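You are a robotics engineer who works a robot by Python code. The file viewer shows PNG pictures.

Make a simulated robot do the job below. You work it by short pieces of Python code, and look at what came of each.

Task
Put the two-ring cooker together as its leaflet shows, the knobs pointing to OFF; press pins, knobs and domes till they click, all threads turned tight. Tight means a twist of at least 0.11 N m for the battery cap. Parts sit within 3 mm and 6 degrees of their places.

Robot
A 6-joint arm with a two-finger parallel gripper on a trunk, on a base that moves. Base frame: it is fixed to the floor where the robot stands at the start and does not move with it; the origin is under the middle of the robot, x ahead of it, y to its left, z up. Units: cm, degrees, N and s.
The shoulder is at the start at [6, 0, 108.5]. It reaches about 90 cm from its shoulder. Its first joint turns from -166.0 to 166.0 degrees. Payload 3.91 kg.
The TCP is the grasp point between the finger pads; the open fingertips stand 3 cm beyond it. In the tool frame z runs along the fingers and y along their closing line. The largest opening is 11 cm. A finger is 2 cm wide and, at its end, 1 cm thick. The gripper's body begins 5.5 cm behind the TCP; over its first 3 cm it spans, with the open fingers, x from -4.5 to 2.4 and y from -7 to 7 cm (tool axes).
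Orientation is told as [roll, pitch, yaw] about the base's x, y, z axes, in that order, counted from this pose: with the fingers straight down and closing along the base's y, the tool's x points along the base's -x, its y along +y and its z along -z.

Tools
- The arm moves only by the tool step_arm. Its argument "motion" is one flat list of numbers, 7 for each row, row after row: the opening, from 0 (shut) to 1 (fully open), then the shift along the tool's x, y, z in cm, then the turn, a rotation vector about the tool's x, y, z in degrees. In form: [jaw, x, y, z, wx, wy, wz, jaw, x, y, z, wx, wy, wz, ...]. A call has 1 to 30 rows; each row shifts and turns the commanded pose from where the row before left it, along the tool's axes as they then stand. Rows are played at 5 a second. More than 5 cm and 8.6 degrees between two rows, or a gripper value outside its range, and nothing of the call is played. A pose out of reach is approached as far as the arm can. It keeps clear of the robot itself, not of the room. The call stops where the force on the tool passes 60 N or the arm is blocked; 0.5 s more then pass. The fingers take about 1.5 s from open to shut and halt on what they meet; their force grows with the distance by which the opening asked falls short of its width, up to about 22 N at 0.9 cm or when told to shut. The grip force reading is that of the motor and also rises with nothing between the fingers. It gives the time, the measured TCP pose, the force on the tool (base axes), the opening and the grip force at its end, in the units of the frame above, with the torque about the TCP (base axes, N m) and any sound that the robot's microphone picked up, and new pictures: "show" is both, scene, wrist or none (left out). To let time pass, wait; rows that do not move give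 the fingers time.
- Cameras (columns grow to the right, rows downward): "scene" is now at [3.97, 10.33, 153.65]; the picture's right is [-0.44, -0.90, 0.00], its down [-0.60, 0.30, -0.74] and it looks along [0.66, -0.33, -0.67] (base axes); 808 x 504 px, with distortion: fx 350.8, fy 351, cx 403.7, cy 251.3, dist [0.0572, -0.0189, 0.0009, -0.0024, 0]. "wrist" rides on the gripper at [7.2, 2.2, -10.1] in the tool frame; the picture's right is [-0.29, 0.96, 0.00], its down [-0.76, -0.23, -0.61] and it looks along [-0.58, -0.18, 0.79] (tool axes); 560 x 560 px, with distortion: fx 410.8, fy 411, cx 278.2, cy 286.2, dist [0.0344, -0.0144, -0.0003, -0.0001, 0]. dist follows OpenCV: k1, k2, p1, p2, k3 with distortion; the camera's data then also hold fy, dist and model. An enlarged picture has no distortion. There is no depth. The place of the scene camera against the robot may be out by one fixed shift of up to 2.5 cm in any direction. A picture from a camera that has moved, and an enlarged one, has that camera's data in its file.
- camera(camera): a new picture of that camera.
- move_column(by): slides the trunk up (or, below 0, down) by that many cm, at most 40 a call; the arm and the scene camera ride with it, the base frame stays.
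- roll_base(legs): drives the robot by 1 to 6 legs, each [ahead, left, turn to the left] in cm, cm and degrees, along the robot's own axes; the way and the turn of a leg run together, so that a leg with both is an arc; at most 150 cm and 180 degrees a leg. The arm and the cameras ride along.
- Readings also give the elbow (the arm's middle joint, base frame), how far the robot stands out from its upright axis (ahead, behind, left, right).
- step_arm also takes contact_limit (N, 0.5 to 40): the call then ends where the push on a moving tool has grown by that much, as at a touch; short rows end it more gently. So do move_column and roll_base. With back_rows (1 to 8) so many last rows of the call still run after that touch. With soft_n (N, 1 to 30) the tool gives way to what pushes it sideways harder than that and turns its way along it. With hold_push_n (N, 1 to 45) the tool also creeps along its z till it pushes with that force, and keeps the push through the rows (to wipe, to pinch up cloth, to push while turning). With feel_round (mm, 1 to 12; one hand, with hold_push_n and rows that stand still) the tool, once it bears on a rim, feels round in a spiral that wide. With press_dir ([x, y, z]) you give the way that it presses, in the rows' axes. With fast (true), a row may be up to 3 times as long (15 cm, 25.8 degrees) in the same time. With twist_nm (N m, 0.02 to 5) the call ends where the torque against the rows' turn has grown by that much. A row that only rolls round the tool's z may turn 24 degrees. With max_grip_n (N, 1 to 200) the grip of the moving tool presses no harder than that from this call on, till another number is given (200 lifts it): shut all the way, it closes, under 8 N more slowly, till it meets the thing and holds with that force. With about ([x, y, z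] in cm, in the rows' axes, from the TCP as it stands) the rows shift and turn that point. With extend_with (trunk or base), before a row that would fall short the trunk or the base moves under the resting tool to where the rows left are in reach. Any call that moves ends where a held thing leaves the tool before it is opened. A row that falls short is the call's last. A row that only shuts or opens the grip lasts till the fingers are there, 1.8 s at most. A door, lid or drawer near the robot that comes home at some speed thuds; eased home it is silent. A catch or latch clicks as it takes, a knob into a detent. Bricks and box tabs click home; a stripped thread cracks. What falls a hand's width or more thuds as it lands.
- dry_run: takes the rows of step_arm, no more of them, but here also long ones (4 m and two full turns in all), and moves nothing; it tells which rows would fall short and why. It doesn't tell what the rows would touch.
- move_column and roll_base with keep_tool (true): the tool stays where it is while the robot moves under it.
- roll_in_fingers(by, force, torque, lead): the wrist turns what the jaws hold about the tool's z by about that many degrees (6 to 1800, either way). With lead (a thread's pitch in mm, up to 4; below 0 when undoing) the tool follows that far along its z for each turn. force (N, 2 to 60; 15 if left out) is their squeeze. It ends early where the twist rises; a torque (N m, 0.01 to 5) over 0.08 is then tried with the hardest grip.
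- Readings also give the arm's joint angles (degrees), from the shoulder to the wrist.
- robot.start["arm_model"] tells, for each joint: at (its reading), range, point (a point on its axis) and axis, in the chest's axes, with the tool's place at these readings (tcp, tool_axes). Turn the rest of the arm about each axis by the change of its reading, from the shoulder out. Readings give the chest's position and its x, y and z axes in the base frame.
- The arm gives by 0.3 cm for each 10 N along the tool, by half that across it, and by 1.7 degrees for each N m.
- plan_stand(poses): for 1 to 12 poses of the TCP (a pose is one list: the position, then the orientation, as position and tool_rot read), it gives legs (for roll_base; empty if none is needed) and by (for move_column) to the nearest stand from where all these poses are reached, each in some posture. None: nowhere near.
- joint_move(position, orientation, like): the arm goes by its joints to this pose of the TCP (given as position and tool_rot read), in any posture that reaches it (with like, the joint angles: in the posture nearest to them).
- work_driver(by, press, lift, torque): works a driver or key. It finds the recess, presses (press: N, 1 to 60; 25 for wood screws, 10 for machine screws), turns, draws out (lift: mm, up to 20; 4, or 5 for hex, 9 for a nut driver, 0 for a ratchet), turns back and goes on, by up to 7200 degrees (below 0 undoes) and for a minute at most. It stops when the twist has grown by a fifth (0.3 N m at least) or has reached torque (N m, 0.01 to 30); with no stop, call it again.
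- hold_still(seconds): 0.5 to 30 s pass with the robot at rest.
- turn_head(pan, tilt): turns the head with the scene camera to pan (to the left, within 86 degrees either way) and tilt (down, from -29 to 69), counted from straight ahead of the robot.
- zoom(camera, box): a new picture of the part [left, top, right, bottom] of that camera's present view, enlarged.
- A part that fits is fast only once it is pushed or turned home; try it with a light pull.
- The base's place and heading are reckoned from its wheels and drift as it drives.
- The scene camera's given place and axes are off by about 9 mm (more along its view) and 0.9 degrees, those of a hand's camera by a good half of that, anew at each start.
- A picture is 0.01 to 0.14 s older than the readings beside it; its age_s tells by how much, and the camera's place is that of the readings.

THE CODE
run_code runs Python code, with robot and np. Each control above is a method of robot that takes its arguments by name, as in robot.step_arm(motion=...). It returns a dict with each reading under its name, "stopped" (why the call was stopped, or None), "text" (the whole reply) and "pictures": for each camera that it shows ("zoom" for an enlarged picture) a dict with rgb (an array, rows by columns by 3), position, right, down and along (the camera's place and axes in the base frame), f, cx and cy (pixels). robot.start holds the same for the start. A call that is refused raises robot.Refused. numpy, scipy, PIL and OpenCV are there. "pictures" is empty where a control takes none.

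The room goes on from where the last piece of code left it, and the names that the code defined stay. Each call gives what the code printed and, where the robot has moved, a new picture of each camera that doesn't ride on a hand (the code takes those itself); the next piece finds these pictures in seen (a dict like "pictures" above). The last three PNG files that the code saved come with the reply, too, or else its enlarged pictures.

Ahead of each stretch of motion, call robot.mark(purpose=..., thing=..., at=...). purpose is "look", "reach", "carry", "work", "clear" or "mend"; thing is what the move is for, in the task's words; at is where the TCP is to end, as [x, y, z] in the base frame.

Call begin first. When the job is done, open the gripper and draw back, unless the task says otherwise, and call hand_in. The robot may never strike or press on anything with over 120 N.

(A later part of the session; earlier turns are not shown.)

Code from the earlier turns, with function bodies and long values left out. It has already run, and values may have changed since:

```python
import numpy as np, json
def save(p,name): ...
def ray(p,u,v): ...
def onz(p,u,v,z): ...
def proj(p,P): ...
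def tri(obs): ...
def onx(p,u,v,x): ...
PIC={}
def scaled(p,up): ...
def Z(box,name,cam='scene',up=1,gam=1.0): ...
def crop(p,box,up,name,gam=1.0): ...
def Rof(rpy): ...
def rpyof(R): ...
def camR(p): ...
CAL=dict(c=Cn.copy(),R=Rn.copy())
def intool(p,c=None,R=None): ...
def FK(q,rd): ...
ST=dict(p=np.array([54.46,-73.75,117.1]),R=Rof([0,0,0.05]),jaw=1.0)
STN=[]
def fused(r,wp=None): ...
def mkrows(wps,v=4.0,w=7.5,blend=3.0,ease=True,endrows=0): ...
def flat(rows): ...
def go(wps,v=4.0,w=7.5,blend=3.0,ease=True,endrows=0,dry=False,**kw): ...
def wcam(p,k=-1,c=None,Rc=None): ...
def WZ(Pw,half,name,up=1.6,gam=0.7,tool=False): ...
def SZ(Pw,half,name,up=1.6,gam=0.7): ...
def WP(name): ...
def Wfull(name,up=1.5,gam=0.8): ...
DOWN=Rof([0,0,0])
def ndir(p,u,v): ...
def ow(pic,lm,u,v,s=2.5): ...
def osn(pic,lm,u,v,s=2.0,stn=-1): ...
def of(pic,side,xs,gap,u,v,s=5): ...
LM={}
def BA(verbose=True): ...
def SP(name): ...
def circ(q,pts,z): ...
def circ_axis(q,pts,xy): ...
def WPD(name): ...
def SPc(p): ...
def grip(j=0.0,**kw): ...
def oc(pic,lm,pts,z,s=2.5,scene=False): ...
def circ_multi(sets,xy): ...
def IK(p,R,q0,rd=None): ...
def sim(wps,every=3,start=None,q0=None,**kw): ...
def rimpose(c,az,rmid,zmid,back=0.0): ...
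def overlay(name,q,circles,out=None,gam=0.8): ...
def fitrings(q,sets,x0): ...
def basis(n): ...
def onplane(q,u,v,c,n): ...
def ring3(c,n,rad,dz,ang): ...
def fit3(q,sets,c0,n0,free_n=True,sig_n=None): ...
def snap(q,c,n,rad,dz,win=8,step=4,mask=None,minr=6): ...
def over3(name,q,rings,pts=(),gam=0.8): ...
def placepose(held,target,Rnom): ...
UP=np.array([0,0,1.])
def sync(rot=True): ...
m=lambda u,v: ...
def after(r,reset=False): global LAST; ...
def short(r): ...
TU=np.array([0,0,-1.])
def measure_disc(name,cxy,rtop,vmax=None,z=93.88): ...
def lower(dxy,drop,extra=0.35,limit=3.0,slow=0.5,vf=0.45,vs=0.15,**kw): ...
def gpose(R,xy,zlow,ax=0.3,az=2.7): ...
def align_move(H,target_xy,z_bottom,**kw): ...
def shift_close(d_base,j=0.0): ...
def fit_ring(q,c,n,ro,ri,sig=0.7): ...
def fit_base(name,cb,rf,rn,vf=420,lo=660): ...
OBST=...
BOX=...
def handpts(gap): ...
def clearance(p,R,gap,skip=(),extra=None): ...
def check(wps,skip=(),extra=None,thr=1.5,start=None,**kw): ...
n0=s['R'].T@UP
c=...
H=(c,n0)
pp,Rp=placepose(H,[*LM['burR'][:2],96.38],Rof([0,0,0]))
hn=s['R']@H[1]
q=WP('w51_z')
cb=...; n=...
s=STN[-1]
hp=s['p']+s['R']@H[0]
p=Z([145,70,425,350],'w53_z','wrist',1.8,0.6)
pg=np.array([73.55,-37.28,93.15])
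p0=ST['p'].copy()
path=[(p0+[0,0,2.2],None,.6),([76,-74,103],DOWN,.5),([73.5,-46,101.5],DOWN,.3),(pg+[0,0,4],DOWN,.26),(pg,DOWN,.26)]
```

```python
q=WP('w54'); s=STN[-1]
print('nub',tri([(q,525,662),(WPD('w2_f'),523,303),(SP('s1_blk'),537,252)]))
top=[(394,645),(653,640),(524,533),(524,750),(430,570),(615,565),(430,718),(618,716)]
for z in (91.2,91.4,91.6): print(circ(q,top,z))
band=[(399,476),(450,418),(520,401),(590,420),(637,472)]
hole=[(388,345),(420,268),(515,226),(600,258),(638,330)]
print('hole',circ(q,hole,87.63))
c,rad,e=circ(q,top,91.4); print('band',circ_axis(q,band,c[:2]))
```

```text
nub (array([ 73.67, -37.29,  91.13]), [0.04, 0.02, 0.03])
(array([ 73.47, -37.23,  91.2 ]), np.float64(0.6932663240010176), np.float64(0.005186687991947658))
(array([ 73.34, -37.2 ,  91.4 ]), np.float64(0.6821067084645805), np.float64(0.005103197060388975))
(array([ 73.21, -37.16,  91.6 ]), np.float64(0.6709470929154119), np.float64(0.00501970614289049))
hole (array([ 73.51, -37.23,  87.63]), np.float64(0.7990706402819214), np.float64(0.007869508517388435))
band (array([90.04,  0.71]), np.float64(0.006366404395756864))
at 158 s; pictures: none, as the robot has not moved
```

```python
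r=shift_close(np.array([0.0,0.06,0.0]))
del OBST['bat']
t=LM['tube']; robot.mark(purpose='carry',thing='battery',at=[t[0],t[1],100.3])
p0=ST['p'].copy()
path=[(p0+[0,0,4],None,0),([72,-41,103.5],None,0),([67,-58,106.3],None,0),([t[0],t[1],106.1],None,0),([t[0],t[1],104.9],None,0)]
check(path,v=3.6,blend=2.5,extra=np.array([[0.7,0,6.85],[-0.7,0,6.85],[0,.7,6.85],[0,-.7,6.85]]),gap=1.3,skip=('table',))
r=go(path,v=3.6,blend=2.5,endrows=1)
WZ([0,0,5.2],75,'w56',tool=True,up=2.0,gam=0.6)
SZ(t+[0,0,2],22,'s56',up=1.3,gam=0.6)
```

```text
time=158.4 | wrist_force=[0.5, -0.4, 0.1] | wrist_torque=[0.02, 0.03, 0.02] | finger_gap=1.28 | grip_force=22.5 | joint angles=[-9.5, 35.4, 0.0, 100.4, 0.0, 44.3, 9.5] | chest z 108.53 | []
stn 55 cmd [ 73.55 -37.22  93.15] [0. 0. 0.] meas [ 73.52 -37.32  93.13] [-0.02  0.13  0.02]
('held', 'tube') 0.85 at 38 / 39 [ 64.47 -71.12 104.9 ]
time=162.5 | wrist_force=[-0.2, 0.2, -0.5] | wrist_torque=[0.01, -0.02, -0.01] | finger_gap=1.28 | grip_force=22.3 | joint angles=[41.8, 23.8, 0.0, 92.6, 0.0, 63.7, -41.7] | chest z 108.49 | []
stn 56 cmd [ 64.47 -71.12 104.9 ] [0. 0. 0.] meas [ 64.51 -71.   104.87] [-0.04  0.14  0.02]
at 163 s; pictures: scene, w56.png, s56.png
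```

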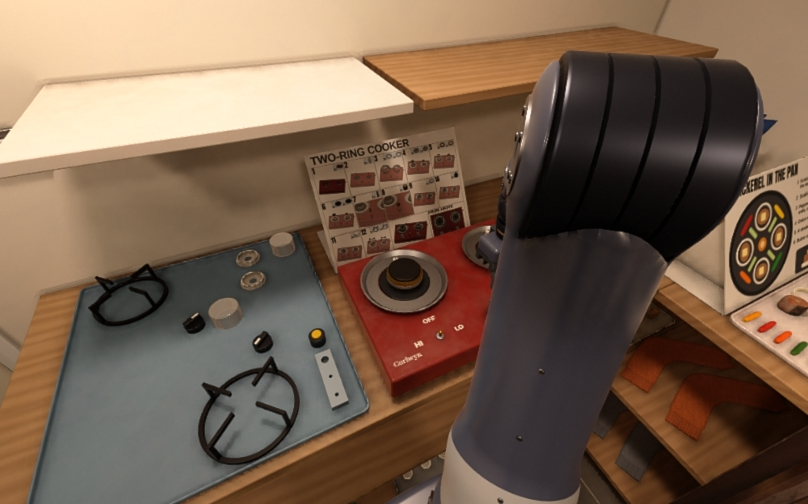

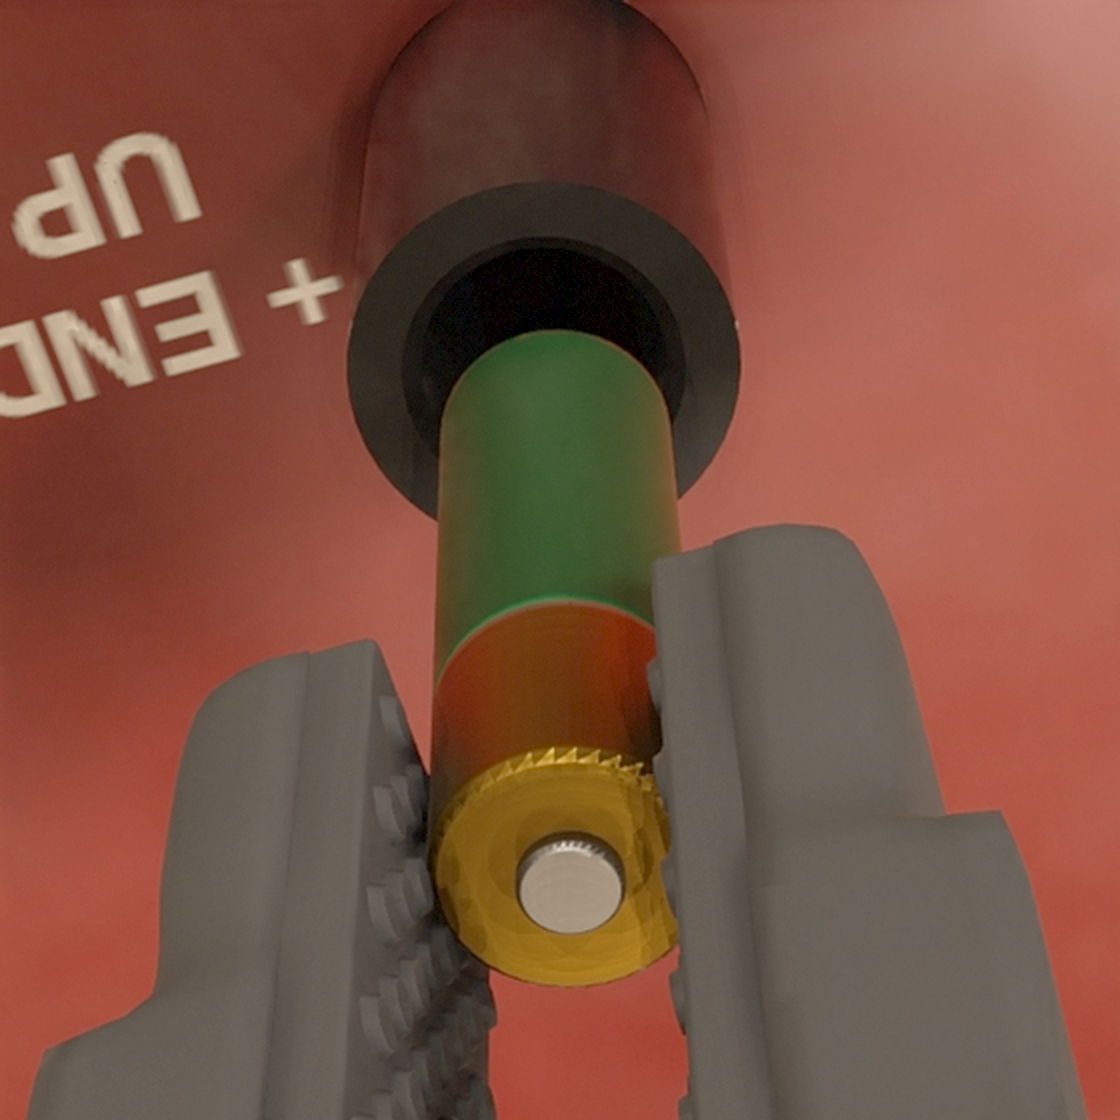

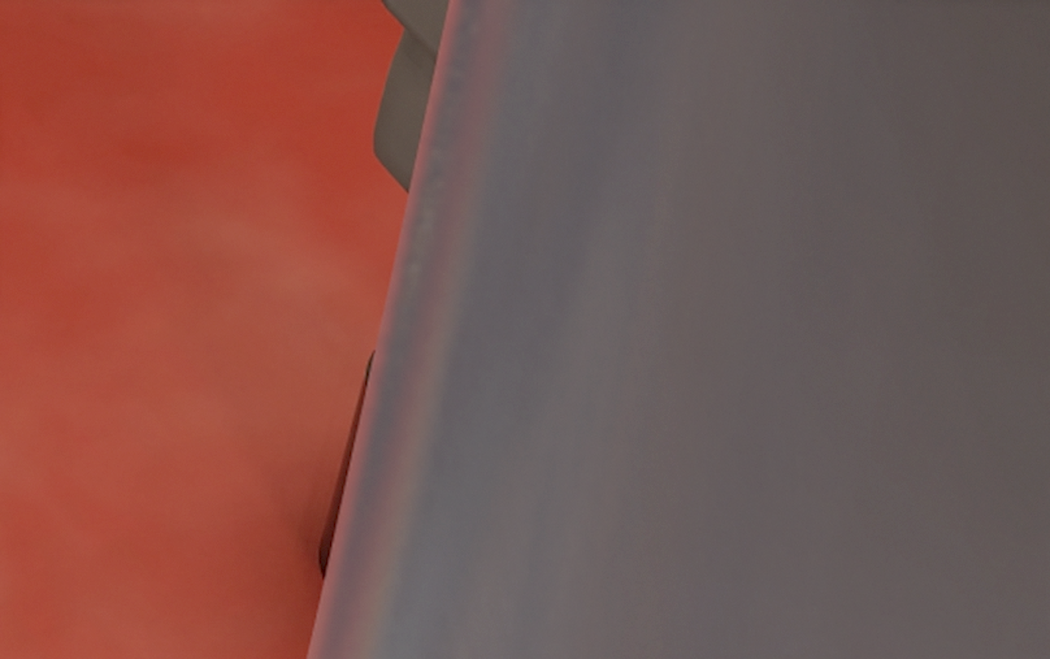

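```python
tubepts=[(346,362),(741,365),(545,181),(400,243),(690,240),(385,475),(715,460),(430,513)]
oc('w56','tube',tubepts,97.2)
BA(False); print('tube',LM['tube'],CAL['c'],'spL',LM['spL'],'spR',LM['spR'])
q=WP('w56'); s=STN[-1]
for z in (97.1,97.2,97.3): print(circ(q,tubepts,z))
print('from w1',circ(WP('w1_tube'),[(300,525),(552,505),(435,404),(415,626),(340,440),(520,580)],97.2))
c,rad,e=circ(q,tubepts,97.2); print('chamfer',circ_axis(q,[(402,365),(686,368),(545,236),(450,272),(640,272)],c[:2]))
qi=intool(PIC['w56'])
top=[(428,868),(565,747),(565,987),(470,783),(470,955),(660,785),(665,955)]
ct,rt_,e=circ(qi,top,2.0); print('bat top',ct,rt_,e)
bo=[(441,425),(470,365),(555,329),(635,358),(672,420)]
for z in (6.6,6.8,7.0): print('bat bottom',circ(qi,bo,z))
print('tube in tool',s['R'].T@(c-s['p']))
```

```text
tube [ 64.46 -71.06  97.2 ] 1.245 0.017
tube [ 64.45 -71.09  97.23] [  8.01   2.06 -10.52] spL [ 64.66 -58.57  95.3 ] spR [ 64.13 -84.04  95.3 ]
(array([ 64.51, -71.07,  97.1 ]), np.float64(1.252111880281156), np.float64(0.016675780954123587))
(array([ 64.47, -71.06,  97.2 ]), np.float64(1.2452706201724246), np.float64(0.016584668203968755))
(array([ 64.42, -71.04,  97.3 ]), np.float64(1.238429360067618), np.float64(0.01649355545885256))
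from w1 (array([ 64.47, -71.13,  97.2 ]), np.float64(1.2599843059564868), np.float64(0.009045716233973655))
chamfer (array([97.21,  0.9 ]), np.float64(0.008085298189535295))
bat top [-0.01 -0.03  2.  ] 0.6878573661175253 0.025313161392857553
bat bottom (array([0.06, 0.02, 6.6 ]), np.float64(0.7039441987013356), np.float64(0.005448440706709579))
bat bottom (array([-0.03, -0.01,  6.8 ]), np.float64(0.7121682982918777), np.float64(0.005512094216558183))
bat bottom (array([-0.12, -0.03,  7.  ]), np.float64(0.7203923978824195), np.float64(0.005575747726407787))
tube in tool [ 0.03 -0.05  7.67]
at 163 s; pictures: none, as the robot has not moved
```

```python
r=lower([-0.04,-0.04],4.3,extra=0.55,vf=0.45,limit=3)
WZ([0,0,3.2],75,'w57',tool=True,up=1.6,gam=0.6)
```

```text
time=166.7 | wrist_force=[-0.1, 0.8, 0.5] | wrist_torque=[-0.03, 0.0, -0.01] | finger_gap=1.28 | grip_force=22.1 | joint angles=[42.0, 28.1, 0.0, 95.7, 0.0, 56.2, -41.9] | chest z 108.49 | ["stopped in row 17: the force on the tool changed by as much as was asked; the commanded pose now lies on the row's line, as far along as the tool got"]
stn 57 cmd [ 64.41 -71.18 100.3 ] [0. 0. 0.] meas [ 64.41 -71.18 100.3 ] [-0.06  0.14  0.05]
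at 167 s; pictures: scene, w57.png
```

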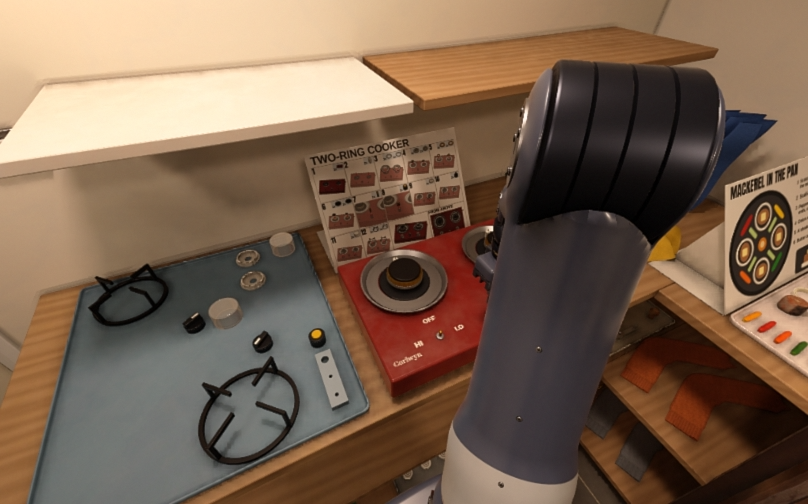

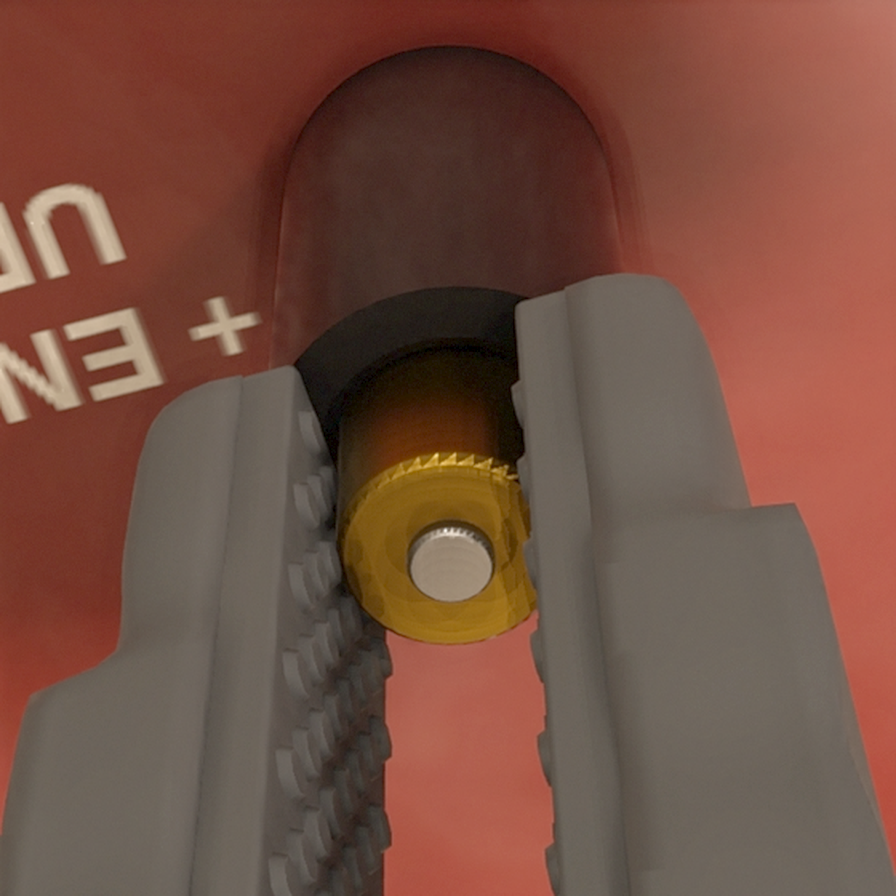

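```python
robot.mark(purpose='clear',thing='battery',at=list(map(float,ST['p']+[0,0,2.5])))
r=grip(0.24); after(r)
WZ([0,0,3.2],75,'w58',tool=True,up=1.6,gam=0.6)
OBST['tube']=(64.46,-71.1,1.3,98.5)
print('btn',tri([(WPD('w2_f'),676,667),(SP('s1_blk'),484,119)]))
cq,rad,e=circ(WPD('w2_f'),[(506,500),(560,408),(670,377),(775,415),(818,480)],86.4); print(cq,rad,e)
print(circ_axis(WPD('w2_f'),[(506,635),(841,630),(672,505),(672,772),(560,540),(790,545),(560,738),(790,735)],cq[:2]))
print(circ_axis(WPD('w2_f'),[(576,668),(776,662),(676,585),(676,748)],cq[:2]))
print(circ(SP('s1_mid2'),[(1160,520),(1185,557),(1230,568),(1280,545)],86.4))
```

```text
time=167.2 | wrist_force=[-0.1, 0.0, 0.2] | wrist_torque=[-0.01, 0.01, 0.01] | finger_gap=2.67 | grip_force=0.1 | joint angles=[42.0, 28.0, 0.0, 95.9, -0.1, 56.2, -41.9] | chest z 108.49 | ['mean force: [0.26, 0.82, 0.27]']
stn 58 cmd [ 64.41 -71.18 100.3 ] [0. 0. 0.] meas [ 64.37 -71.15 100.26] [-0.05  0.15  0.05]
btn (array([ 79.43, -37.35,  88.93]), [0.0, 0.0])
[ 79.26 -37.33  86.4 ] 1.6889515285775878 0.02242821022172481
(array([88.76,  1.69]), np.float64(0.051977862763559646))
(array([89.16,  1.01]), np.float64(0.020937710091208928))
(array([ 79.32, -37.4 ,  86.4 ]), np.float64(1.7481663773590956), np.float64(0.030401979016123182))
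at 167 s; pictures: scene, w58.png
```

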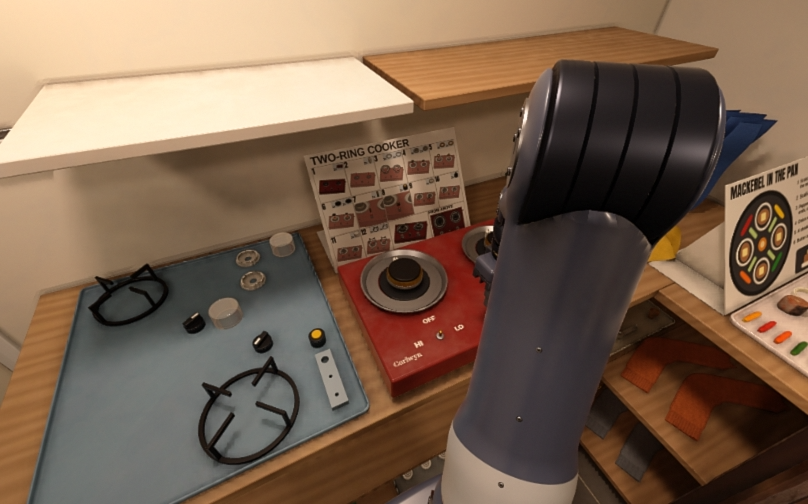

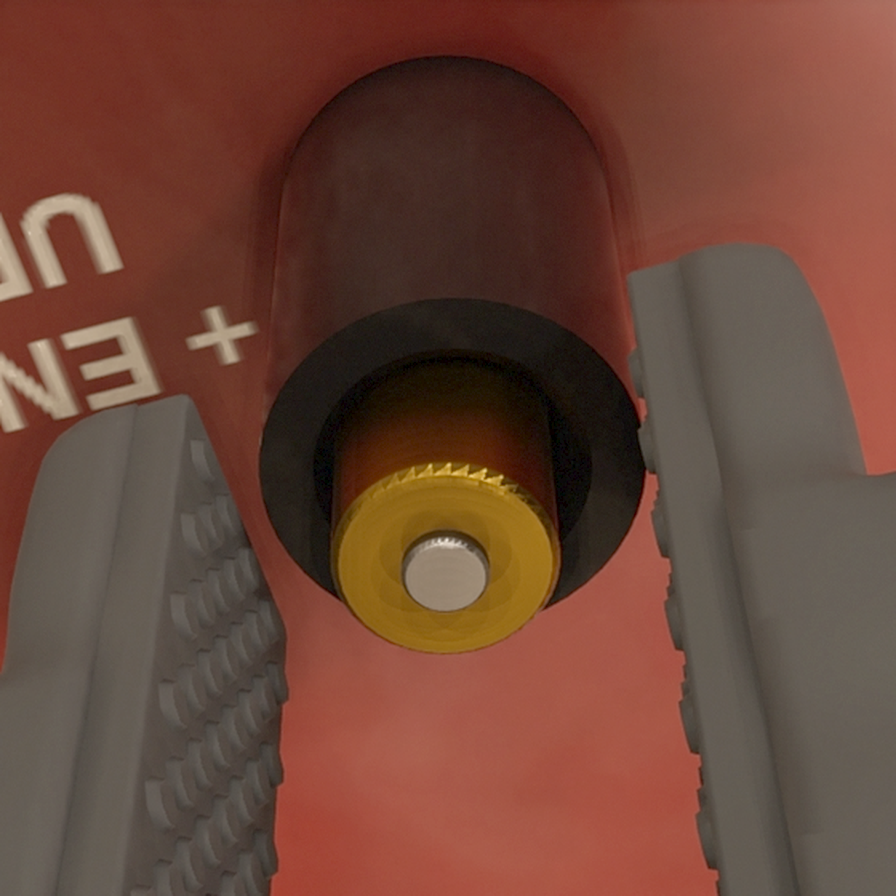

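```python
Rt=Rof([0,0,55]); pg=np.array([79.28,-37.35,87.0+3])
p0=ST['p'].copy()
path=[(p0+[0,0,2.6],None,.24),([69,-60,103],Rof([0,0,16]),.32),([78.5,-40,99.5],Rof([0,0,52]),.43),(pg+[0,0,5],Rt,.43),(pg,Rt,.43)]
OBST['batcap']=(79.28,-37.35,1.7,89.2); BOX['block']=((63.5,-38.9,80),(75.65,-35.55,87.65))
check(path,v=3.8,blend=2.5,skip=('table','batcap')); 
robot.mark(purpose='reach',thing='battery cap',at=list(map(float,pg)))
r=go(path,v=3.8,blend=2.5)
WZ([0,0,2.3],90,'w59',tool=True,up=2.0,gam=0.55)
```

```text
('finger', 'tube') -0.06 at 0 / 39 [ 64.41 -71.18 100.93]
('finger', 'block') 0.3 at 37 / 39 [ 79.28 -37.35  90.44]
time=171.0 | wrist_force=[-0.8, 0.3, -0.5] | wrist_torque=[-0.03, 0.04, -0.01] | finger_gap=4.74 | grip_force=0.0 | joint angles=[-8.2, 45.4, 0.0, 89.3, 0.2, 45.3, -46.7] | chest z 108.58 | []
stn 59 cmd [ 79.28 -37.35  90.  ] [ 0.  0. 55.] meas [ 79.29 -37.27  89.84] [ 0.03  0.   54.89]
at 171 s; pictures: scene, w59.png
```

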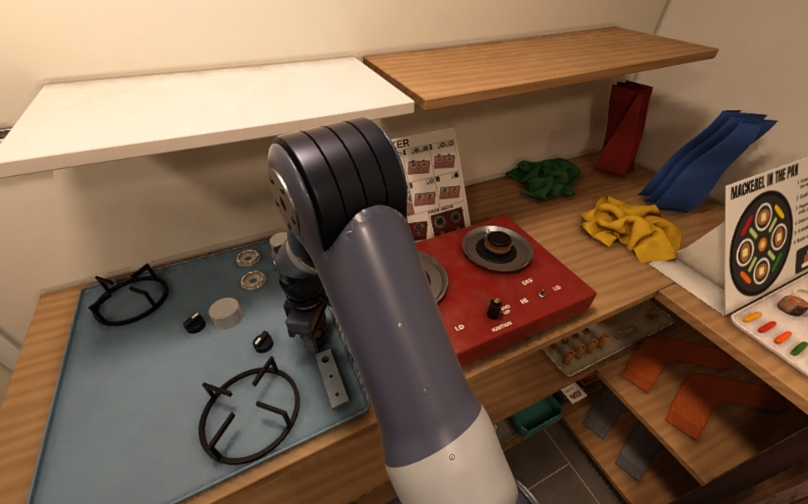

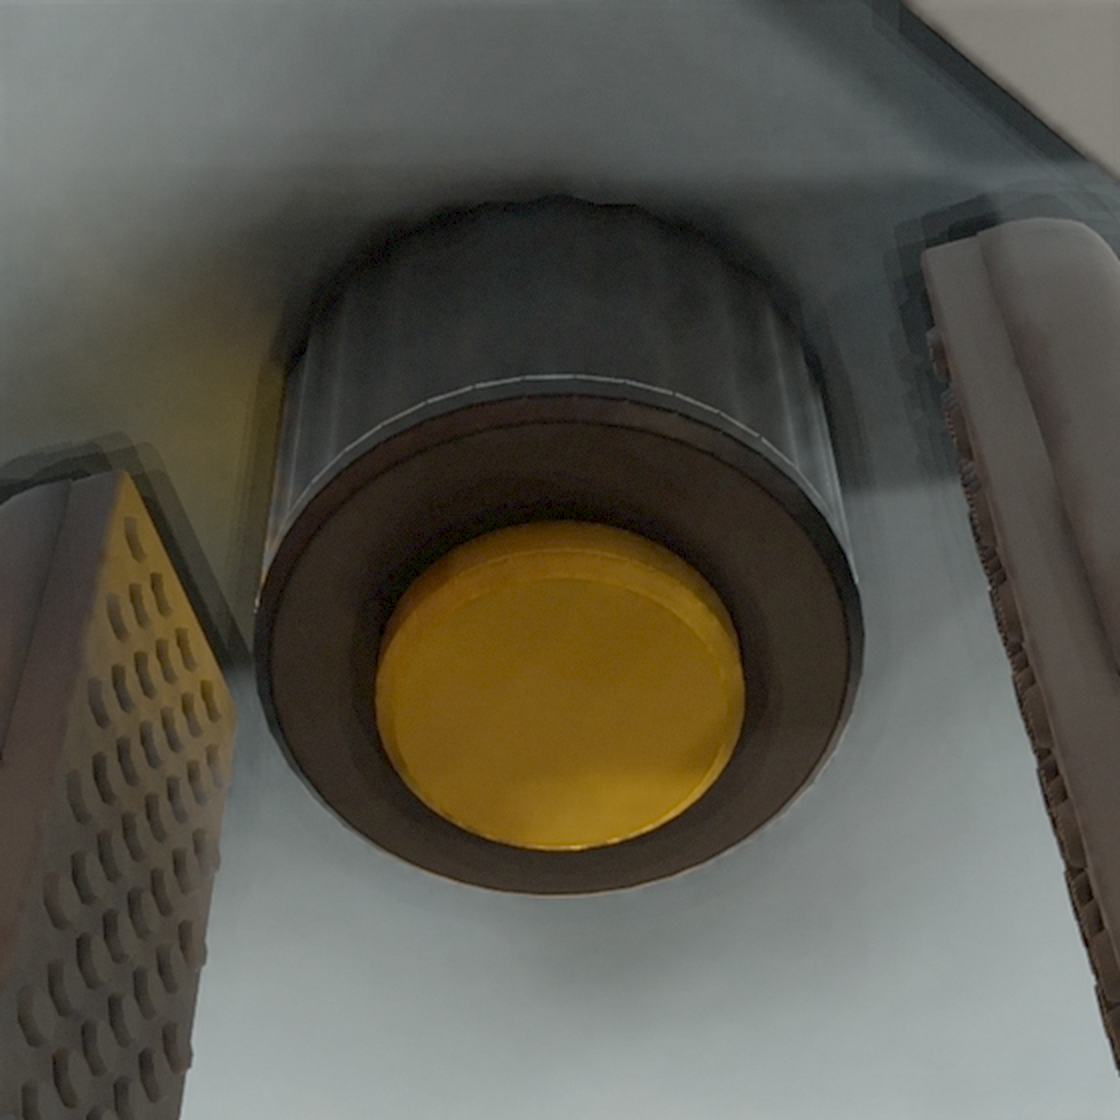

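```python
q=WP('w59'); s=STN[-1]
st=[(254,650),(865,640),(560,393),(560,897),(345,470),(775,470),(350,830),(775,822)]
bt=[(285,375),(345,275),(440,218),(555,196),(690,225),(780,300),(822,380)]
for z in (88.6,88.76,88.9):
    c,rad,e=circ(q,st,z); print(c,rad,e,circ_axis(q,bt,c[:2]),s['R'].T@(c-s['p']))
```

```text
[ 79.31 -37.29  88.6 ] 1.7085280518432782 0.017428983647959084 (array([86.27,  1.75]), np.float64(0.015230472728062106)) [-0.   -0.03  1.24]
[ 79.23 -37.36  88.76] 1.685280869750767 0.017191835212335027 (array([86.46,  1.73]), np.float64(0.015023238457218202)) [ 0.11 -0.    1.08]
[ 79.15 -37.42  88.9 ] 1.6649395854183868 0.016984330329089747 (array([86.63,  1.71]), np.float64(0.014841908480417443)) [0.2  0.02 0.94]
at 171 s; pictures: none, as the robot has not moved
```

```python
r=grip(0); after(r); del OBST['batcap']
t=LM['tube']; Rp=Rof([0,0,118]); robot.mark(purpose='carry',thing='battery cap',at=[t[0],t[1],100.3])
p0=ST['p'].copy()
path=[(p0+[0,0,4.5],None,0),([75,-41,101],Rof([0,0,70]),0),([66.5,-62,104.3],Rof([0,0,108]),0),([t[0],t[1],104.2],Rp,0),([t[0],t[1],102.7],Rp,0)]
check(path,v=3.6,blend=2.5,extra=ring3(np.array([0,0,3.47]),TU,1.7,0,np.radians(np.arange(0,360,30))),gap=3.3,skip=('table',)); q_=sim(path,v=3.6,blend=2.5,every=4)
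r=go(path,v=3.6,blend=2.5,endrows=1)
WZ([0,0,4.5],100,'w61',tool=True,up=2.0,gam=0.55)
```

```text
time=171.8 | wrist_force=[1.4, -0.6, 0.4] | wrist_torque=[0.0, -0.04, 0.0] | finger_gap=3.32 | grip_force=21.7 | joint angles=[-8.2, 45.4, 0.0, 89.3, 0.1, 45.5, -46.7] | chest z 108.59 | ['mean force: [0.16, -0.07, 0.67]']
stn 60 cmd [ 79.28 -37.35  90.  ] [ 0.  0. 55.] meas [ 79.29 -37.3   89.88] [ 0.09  0.1  54.89]
('held', 'tube') 0.83 at 40 / 41 [ 64.45 -71.09 102.7 ]
('finger', 'block') 0.89 at 0 / 41 [ 79.28 -37.35  90.59]
('finger', 'tube') 1.25 at 40 / 41 [ 64.45 -71.09 102.7 ]
0 [ 79.28 -37.35  91.73] [ -8.  43.  89.   0.  48. -47.] wrist [ 79.28 -37.35 112.23] err 0.00
4 [ 74.2  -42.99 101.3 ] [ -1.  26.  97.   0.  57. -72.] wrist [ 74.2  -42.99 121.8 ] err 0.00
8 [ 69.05 -55.7  103.31] [  19.   20.  101.    0.   59. -115.] wrist [ 69.05 -55.7  123.81] err 0.00
12 [ 64.96 -68.83 104.22] [  39.   23.   95.    0.   62. -155.] wrist [ 64.96 -68.83 124.72] err 0.00
14 [ 64.45 -71.09 102.7 ] [  42.   26.   94.    0.   60. -160.] wrist [ 64.45 -71.09 123.2 ] err 0.00
rows 15 max step 11.104082501805138
time=175.9 | wrist_force=[-0.3, -0.2, 0.3] | wrist_torque=[-0.04, 0.02, 0.0] | finger_gap=3.32 | grip_force=22.1 | joint angles=[41.8, 25.7, 0.0, 94.3, -0.3, 60.1, -159.2] | chest z 108.46 | []
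stn 61 cmd [ 64.45 -71.09 102.7 ] [  0.   0. 118.] meas [ 64.43 -71.05 102.71] [  0.18  -0.1  117.77]
at 176 s; pictures: scene, w61.png
```

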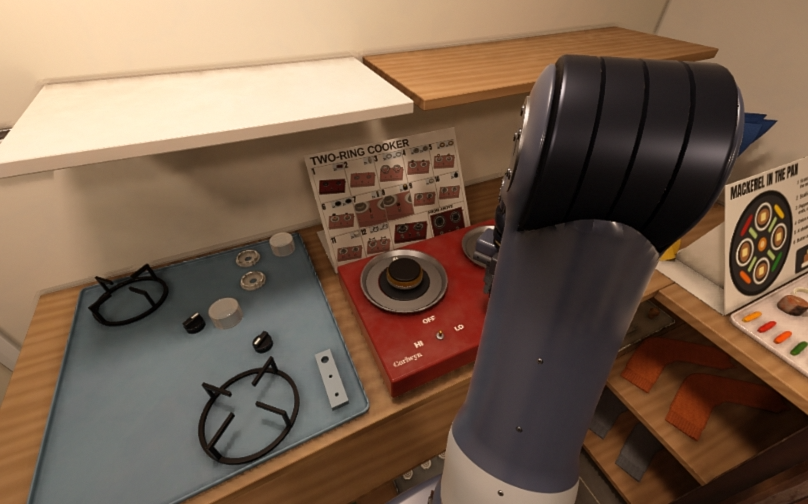

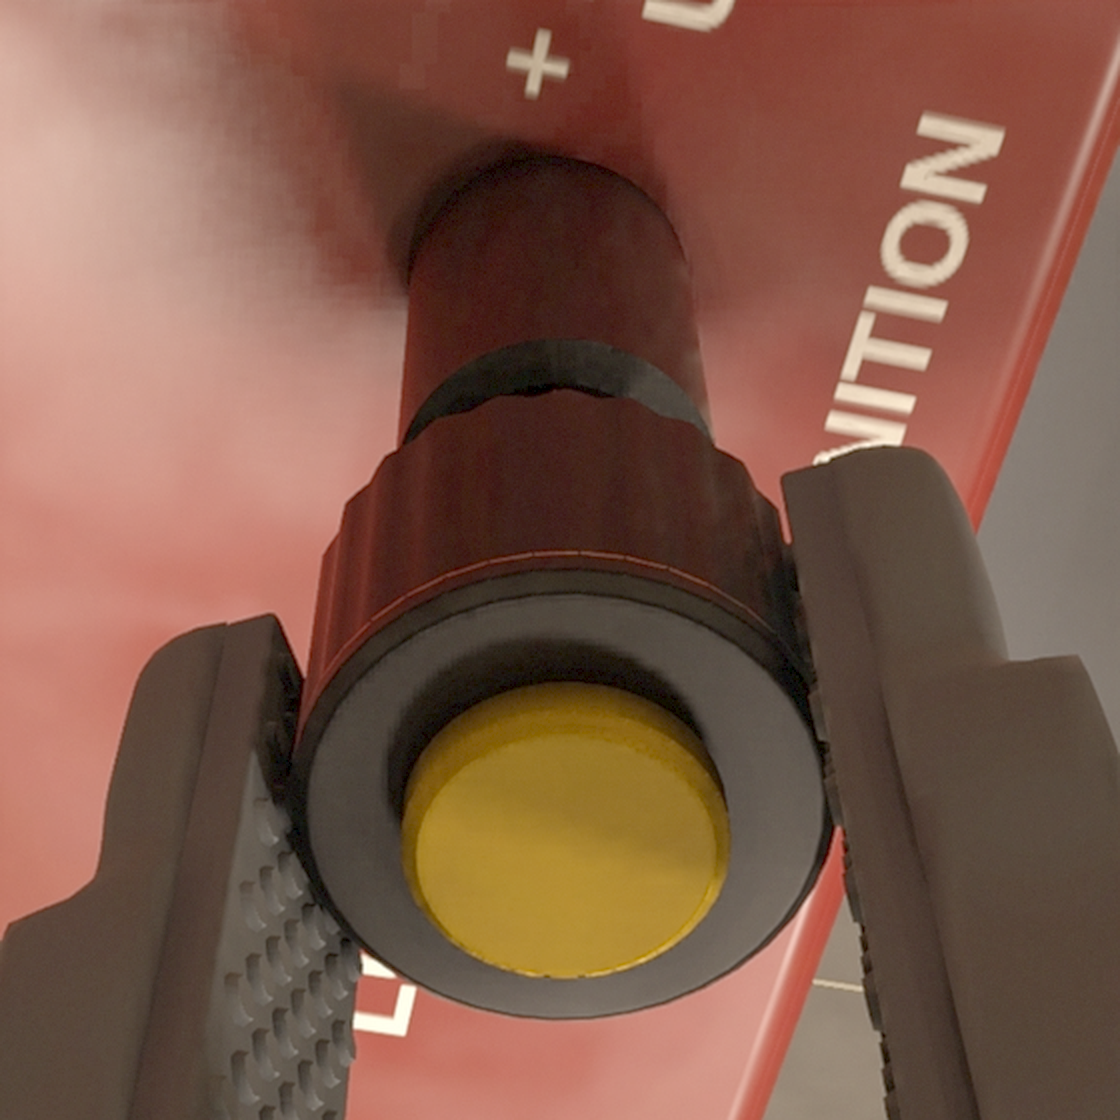

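```python
q=WP('w61'); s=STN[-1]
rimp=[(403,437),(440,385),(490,352),(558,338),(630,352),(680,388),(712,435)]
foot=[(410,265),(440,205),(490,168),(550,155),(610,170),(660,207),(688,262)]
c,n,e,rms=fit3(q,[(rimp,1.25,3.62),(foot,1.25,0)],[64.45,-71.1,93.58],UP,free_n=False); print('tube',c,e,rms)
print(circ(q,rimp,97.2),circ(q,foot,93.58))
qi=intool(PIC['w61'])
st=[(293,795),(838,790),(565,568),(565,1021),(375,636),(755,634),(380,962),(755,955)]
bt=[(325,550),(385,457),(460,412),(560,388),(690,422),(745,465),(780,515)]
ch,n,e,rms=fit3(qi,[(st,1.7,2.33),(bt,1.73,0)],[0,0,3.45],TU,sig_n=1.); print('cap',ch,n,e,rms)
H=(ch,TU); hp=s['p']+s['R']@ch; print('held',hp)
```

```text
tube [ 64.5  -71.35  94.24] 0.0273235976645545 0.014517071418015736
(array([ 64.43, -71.06,  97.2 ]), np.float64(1.2602826978750596), np.float64(0.006684619895950483)) (array([ 64.44, -71.13,  93.58]), np.float64(1.265171406980037), np.float64(0.010821500160907993))
cap [ 0.01 -0.02  3.59] [ 0. -0. -1.] 0.030184490743457193 0.011445594247449453
held [ 64.45 -71.05  99.12]
at 176 s; pictures: none, as the robot has not moved
```

```python
r=lower([-0.02,-0.03],2.0,extra=1.1,vf=0.45,limit=3,slow=0.3)
s=STN[-1]; hp=s['p']+s['R']@H[0]; print('cap bottom',hp)
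WZ([0,0,3.5],100,'w62',tool=True,up=1.6,gam=0.55)
print(r['text'])
```

```text
time=178.1 | wrist_force=[-2.3, -0.2, 0.9] | wrist_torque=[-0.01, -0.01, 0.02] | finger_gap=3.32 | grip_force=21.5 | joint angles=[41.8, 27.8, 0.0, 95.6, -0.3, 56.8, -159.2] | chest z 108.47 | ["stopped in row 8: the force on the tool changed by as much as was asked; the commanded pose now lies on the row's line, as far along as the tool got"]
stn 62 cmd [ 64.51 -71.04 100.57] [  0.   0. 118.] meas [ 64.51 -71.04 100.57] [  0.21   0.03 117.72]
cap bottom [ 64.53 -71.04  96.98]
time: 178.1
position: [64.57, -71.1, 100.62]
tool_rot: [0.2, 0.0, 117.8]
wrist_force: [-2.3, -0.2, 0.9]
wrist_torque: [-0.01, -0.01, 0.02]
finger_gap: 3.32
grip_force: 21.5
joint angles: [41.8, 27.8, 0.0, 95.6, -0.3, 56.8, -159.2]
elbow: [44.52, -53.37, 142.04]
joints allow a turn about the tool's z of: [330.0, -10.0]
trunk travel left (down, up): [-52.5, 6.5]
robot x, y, heading: [28.15, -43.78, 0.1]
stands out: [42.4, 29.6, 29.6, 37.0]
chest position: [28.16, -43.95, 108.47]
chest axes: [[1.0, 0.002, -0.0002], [-0.002, 1.0, 0.0001], [0.0002, -0.0001, 1.0]]
head pan, tilt: [-26.4, 42.4]
stopped in row 8: the force on the tool changed by as much as was asked; the commanded pose now lies on the row's line, as far along as the tool got
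at 178 s; pictures: scene, w62.png
```

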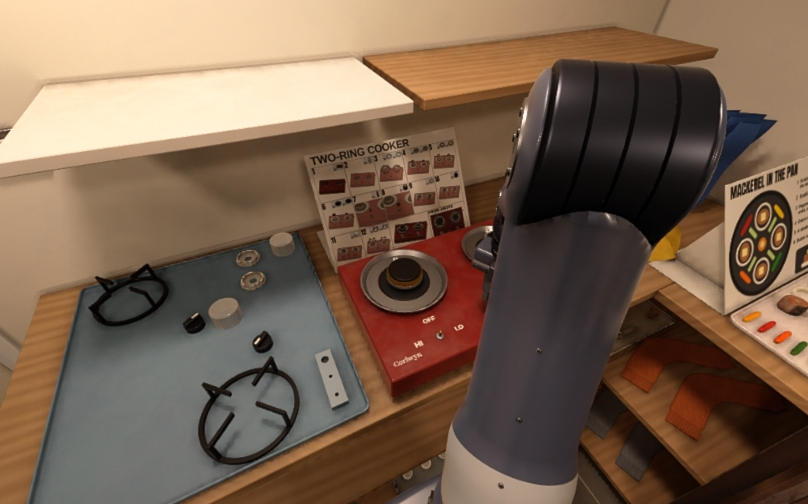

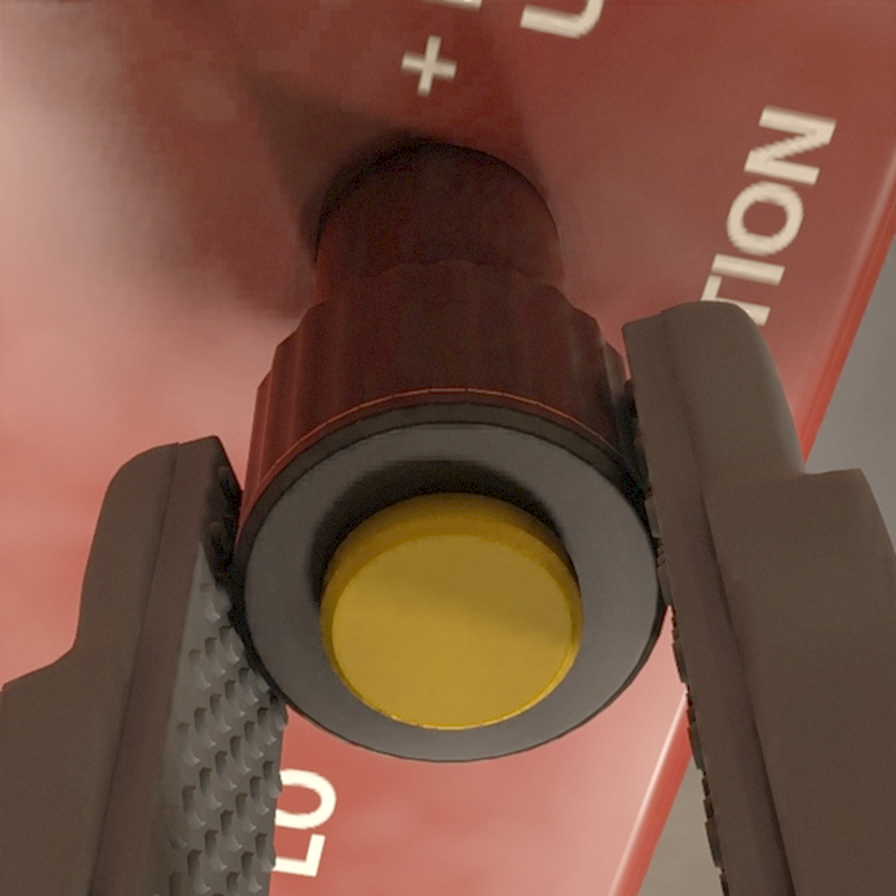

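```python
robot.mark(purpose='work',thing='battery cap',at=[64.45,-71.09,100.0])
def twist(step,n,**kw):
    rows=[[0,0,0,0,0,0,step]]*n
    y0=rpyof(STN[-1]['R'])[2]
    r=robot.step_arm(motion=flat(rows),**kw); short(r); after(r,reset=True)
    dy=(rpyof(STN[-1]['R'])[2]-y0+180)%360-180
    ST['R']=Rof([0,0,rpyof(STN[-1]['R'])[2]])
    return r
r=twist(10,30,hold_push_n=3,twist_nm=0.08,max_grip_n=12)
print(r['text'])
WZ([0,0,3.5],100,'w63',tool=True,up=1.6,gam=0.55)
```

```text
time=184.6 | wrist_force=[-0.1, 0.7, 3.9] | wrist_torque=[-0.01, 0.0, 0.05] | finger_gap=3.35 | grip_force=11.0 | joint angles=[42.0, 28.0, 0.0, 95.6, 0.0, 56.5, 140.6] | chest z 108.47 | []
stn 63 cmd [ 64.39 -71.19 100.44] [  0.   0. 118.] meas [ 64.39 -71.19 100.44] [ -0.15  -0.19 177.52]
time: 184.6
position: [64.42, -71.21, 100.43]
tool_rot: [-0.1, -0.3, 177.5]
wrist_force: [-0.1, 0.7, 3.9]
wrist_torque: [-0.01, 0.0, 0.05]
finger_gap: 3.35
grip_force: 11.0
joint angles: [42.0, 28.0, 0.0, 95.6, 0.0, 56.5, 140.6]
elbow: [44.71, -53.61, 142.04]
joints allow a turn about the tool's z of: [30.0, -310.0]
trunk travel left (down, up): [-52.5, 6.5]
robot x, y, heading: [28.15, -43.78, 0.1]
stands out: [46.1, 29.6, 29.6, 33.0]
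chest position: [28.17, -43.94, 108.47]
chest axes: [[1.0, 0.002, -0.0002], [-0.002, 1.0, 0.0], [0.0002, 0.0, 1.0]]
head pan, tilt: [-26.4, 42.4]
at 185 s; pictures: scene, w63.png
```

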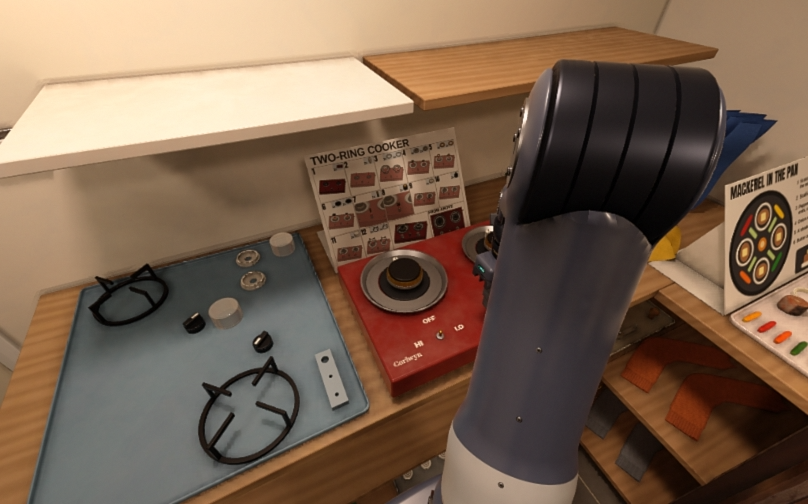

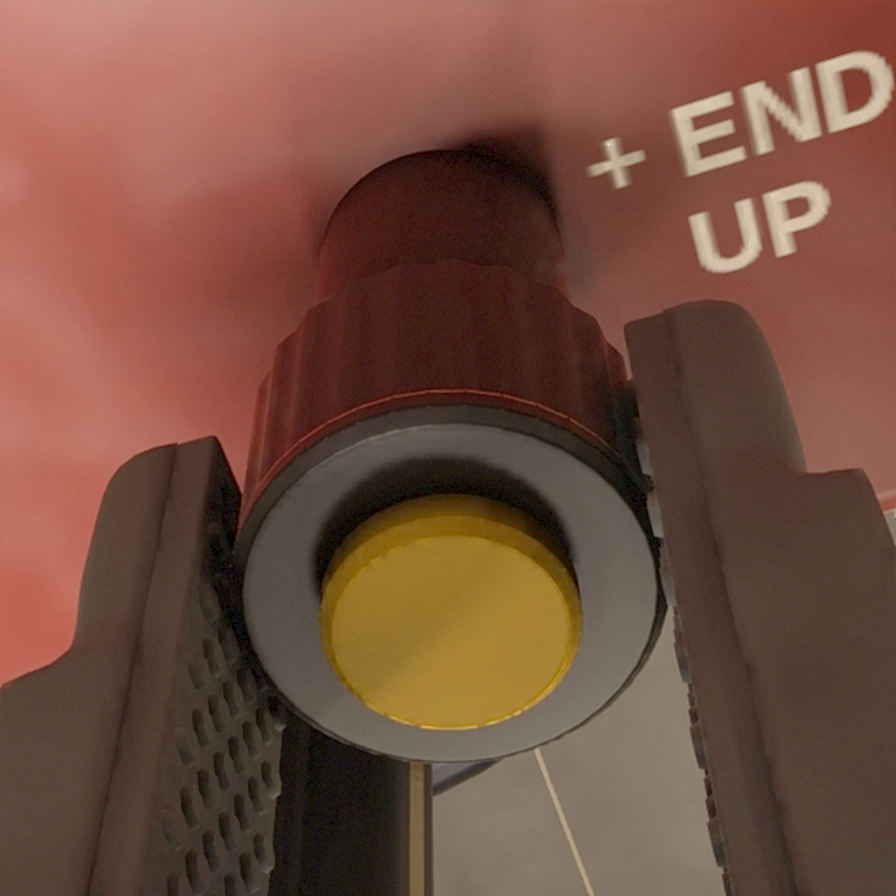

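```python
rows=[[0.39,0,0,-0.1,0,0,0]]+[[0.39,0,0,0,0,0,-a] for a in [12]+[23]*12+[12]]+[[0,0,0,0,0,0,0]]
r=robot.step_arm(motion=flat([[0.39,0,0,0,0,0,0]]+rows),max_grip_n=12); short(r); after(r,reset=True); ST['R']=Rof([0,0,rpyof(STN[-1]['R'])[2]]); ST['jaw']=0
WZ([0,0,3.5],100,'w64',tool=True,up=1.3,gam=0.55)
r=twist(10,30,hold_push_n=3,twist_nm=0.08)
WZ([0,0,3.5],100,'w65',tool=True,up=1.3,gam=0.55)
```

```text
time=189.2 | wrist_force=[0.1, 0.0, 0.6] | wrist_torque=[-0.04, 0.02, 0.01] | finger_gap=3.35 | grip_force=10.3 | joint angles=[41.9, 27.9, 0.0, 95.7, 0.0, 56.6, -159.6] | chest z 108.46 | []
stn 64 cmd [ 64.42 -71.08 100.39] [  0.     0.   177.52] meas [ 64.42 -71.08 100.39] [  0.08  -0.1  117.82]
time=195.6 | wrist_force=[-0.4, -0.5, 3.9] | wrist_torque=[0.02, 0.04, 0.01] | finger_gap=3.35 | grip_force=10.8 | joint angles=[41.9, 28.0, 0.0, 95.9, -0.1, 55.9, 140.5] | chest z 108.47 | []
stn 65 cmd [ 64.45 -71.14 100.22] [  0.     0.   117.82] meas [ 64.45 -71.14 100.22] [  0.09   0.04 177.8 ]
at 196 s; pictures: scene, w64.png, w65.png
```

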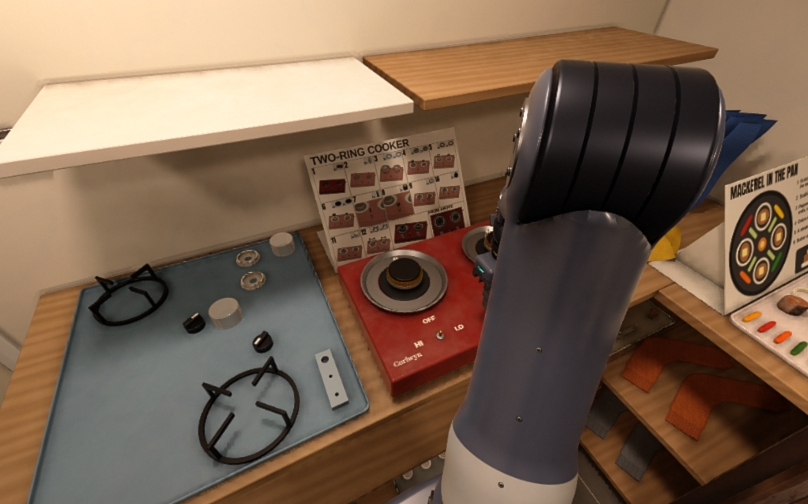

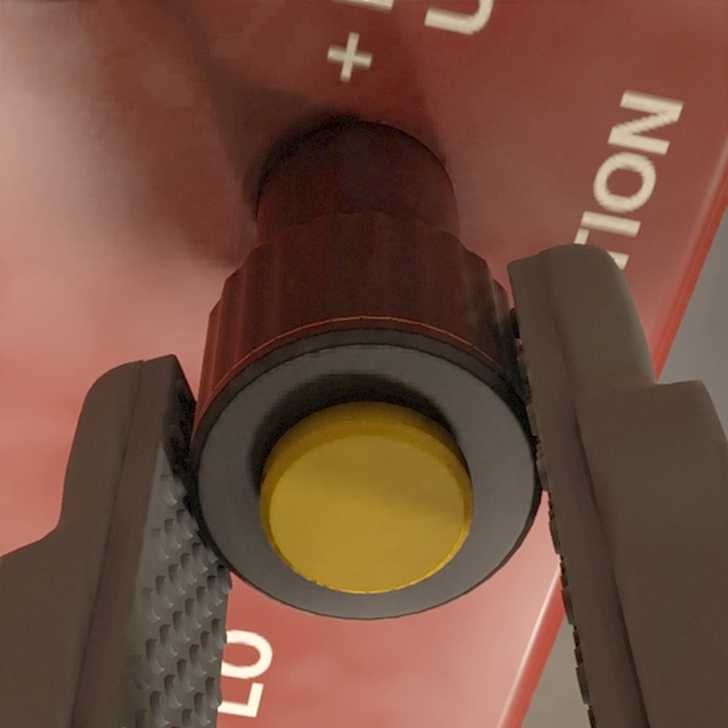

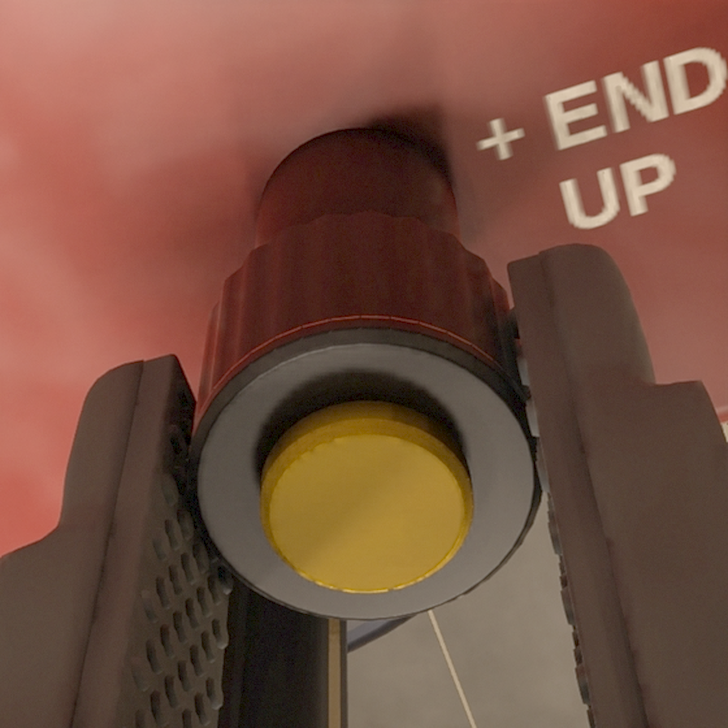

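```python
def rewind(total=300):
    n=int(np.ceil((total-24)/23.)); mid=(total-24)/n
    rows=[[0.39,0,0,0,0,0,0],[0.39,0,0,-0.1,0,0,-12]]+[[0.39,0,0,0,0,0,-mid]]*n+[[0.39,0,0,0,0,0,-12],[0,0,0,0,0,0,0]]
    r=robot.step_arm(motion=flat(rows)); short(r); after(r,reset=True); ST['R']=Rof([0,0,rpyof(STN[-1]['R'])[2]]); ST['jaw']=0
rewind()
r=twist(10,30,hold_push_n=3,twist_nm=0.08)
WZ([0,0,3.5],100,'w67',tool=True,up=1.3,gam=0.55)
```

```text
time=200.1 | wrist_force=[-1.6, 1.3, 2.5] | wrist_torque=[-0.02, 0.0, 0.02] | finger_gap=3.33 | grip_force=9.9 | joint angles=[41.8, 28.0, 0.0, 95.9, -0.2, 56.1, -159.6] | chest z 108.46 | []
stn 66 cmd [ 64.49 -71.02 100.31] [  0.    0.  177.8] meas [ 64.49 -71.02 100.31] [  0.12   0.03 117.99]
time=206.4 | wrist_force=[-1.9, 1.5, 2.0] | wrist_torque=[-0.04, -0.01, 0.01] | finger_gap=3.33 | grip_force=10.9 | joint angles=[42.0, 28.1, 0.0, 96.0, 0.0, 55.7, 140.3] | chest z 108.46 | []
stn 67 cmd [ 64.45 -71.16 100.13] [  0.     0.   117.99] meas [ 64.45 -71.16 100.13] [  0.13   0.04 177.91]
at 206 s; pictures: scene, w67.png
```

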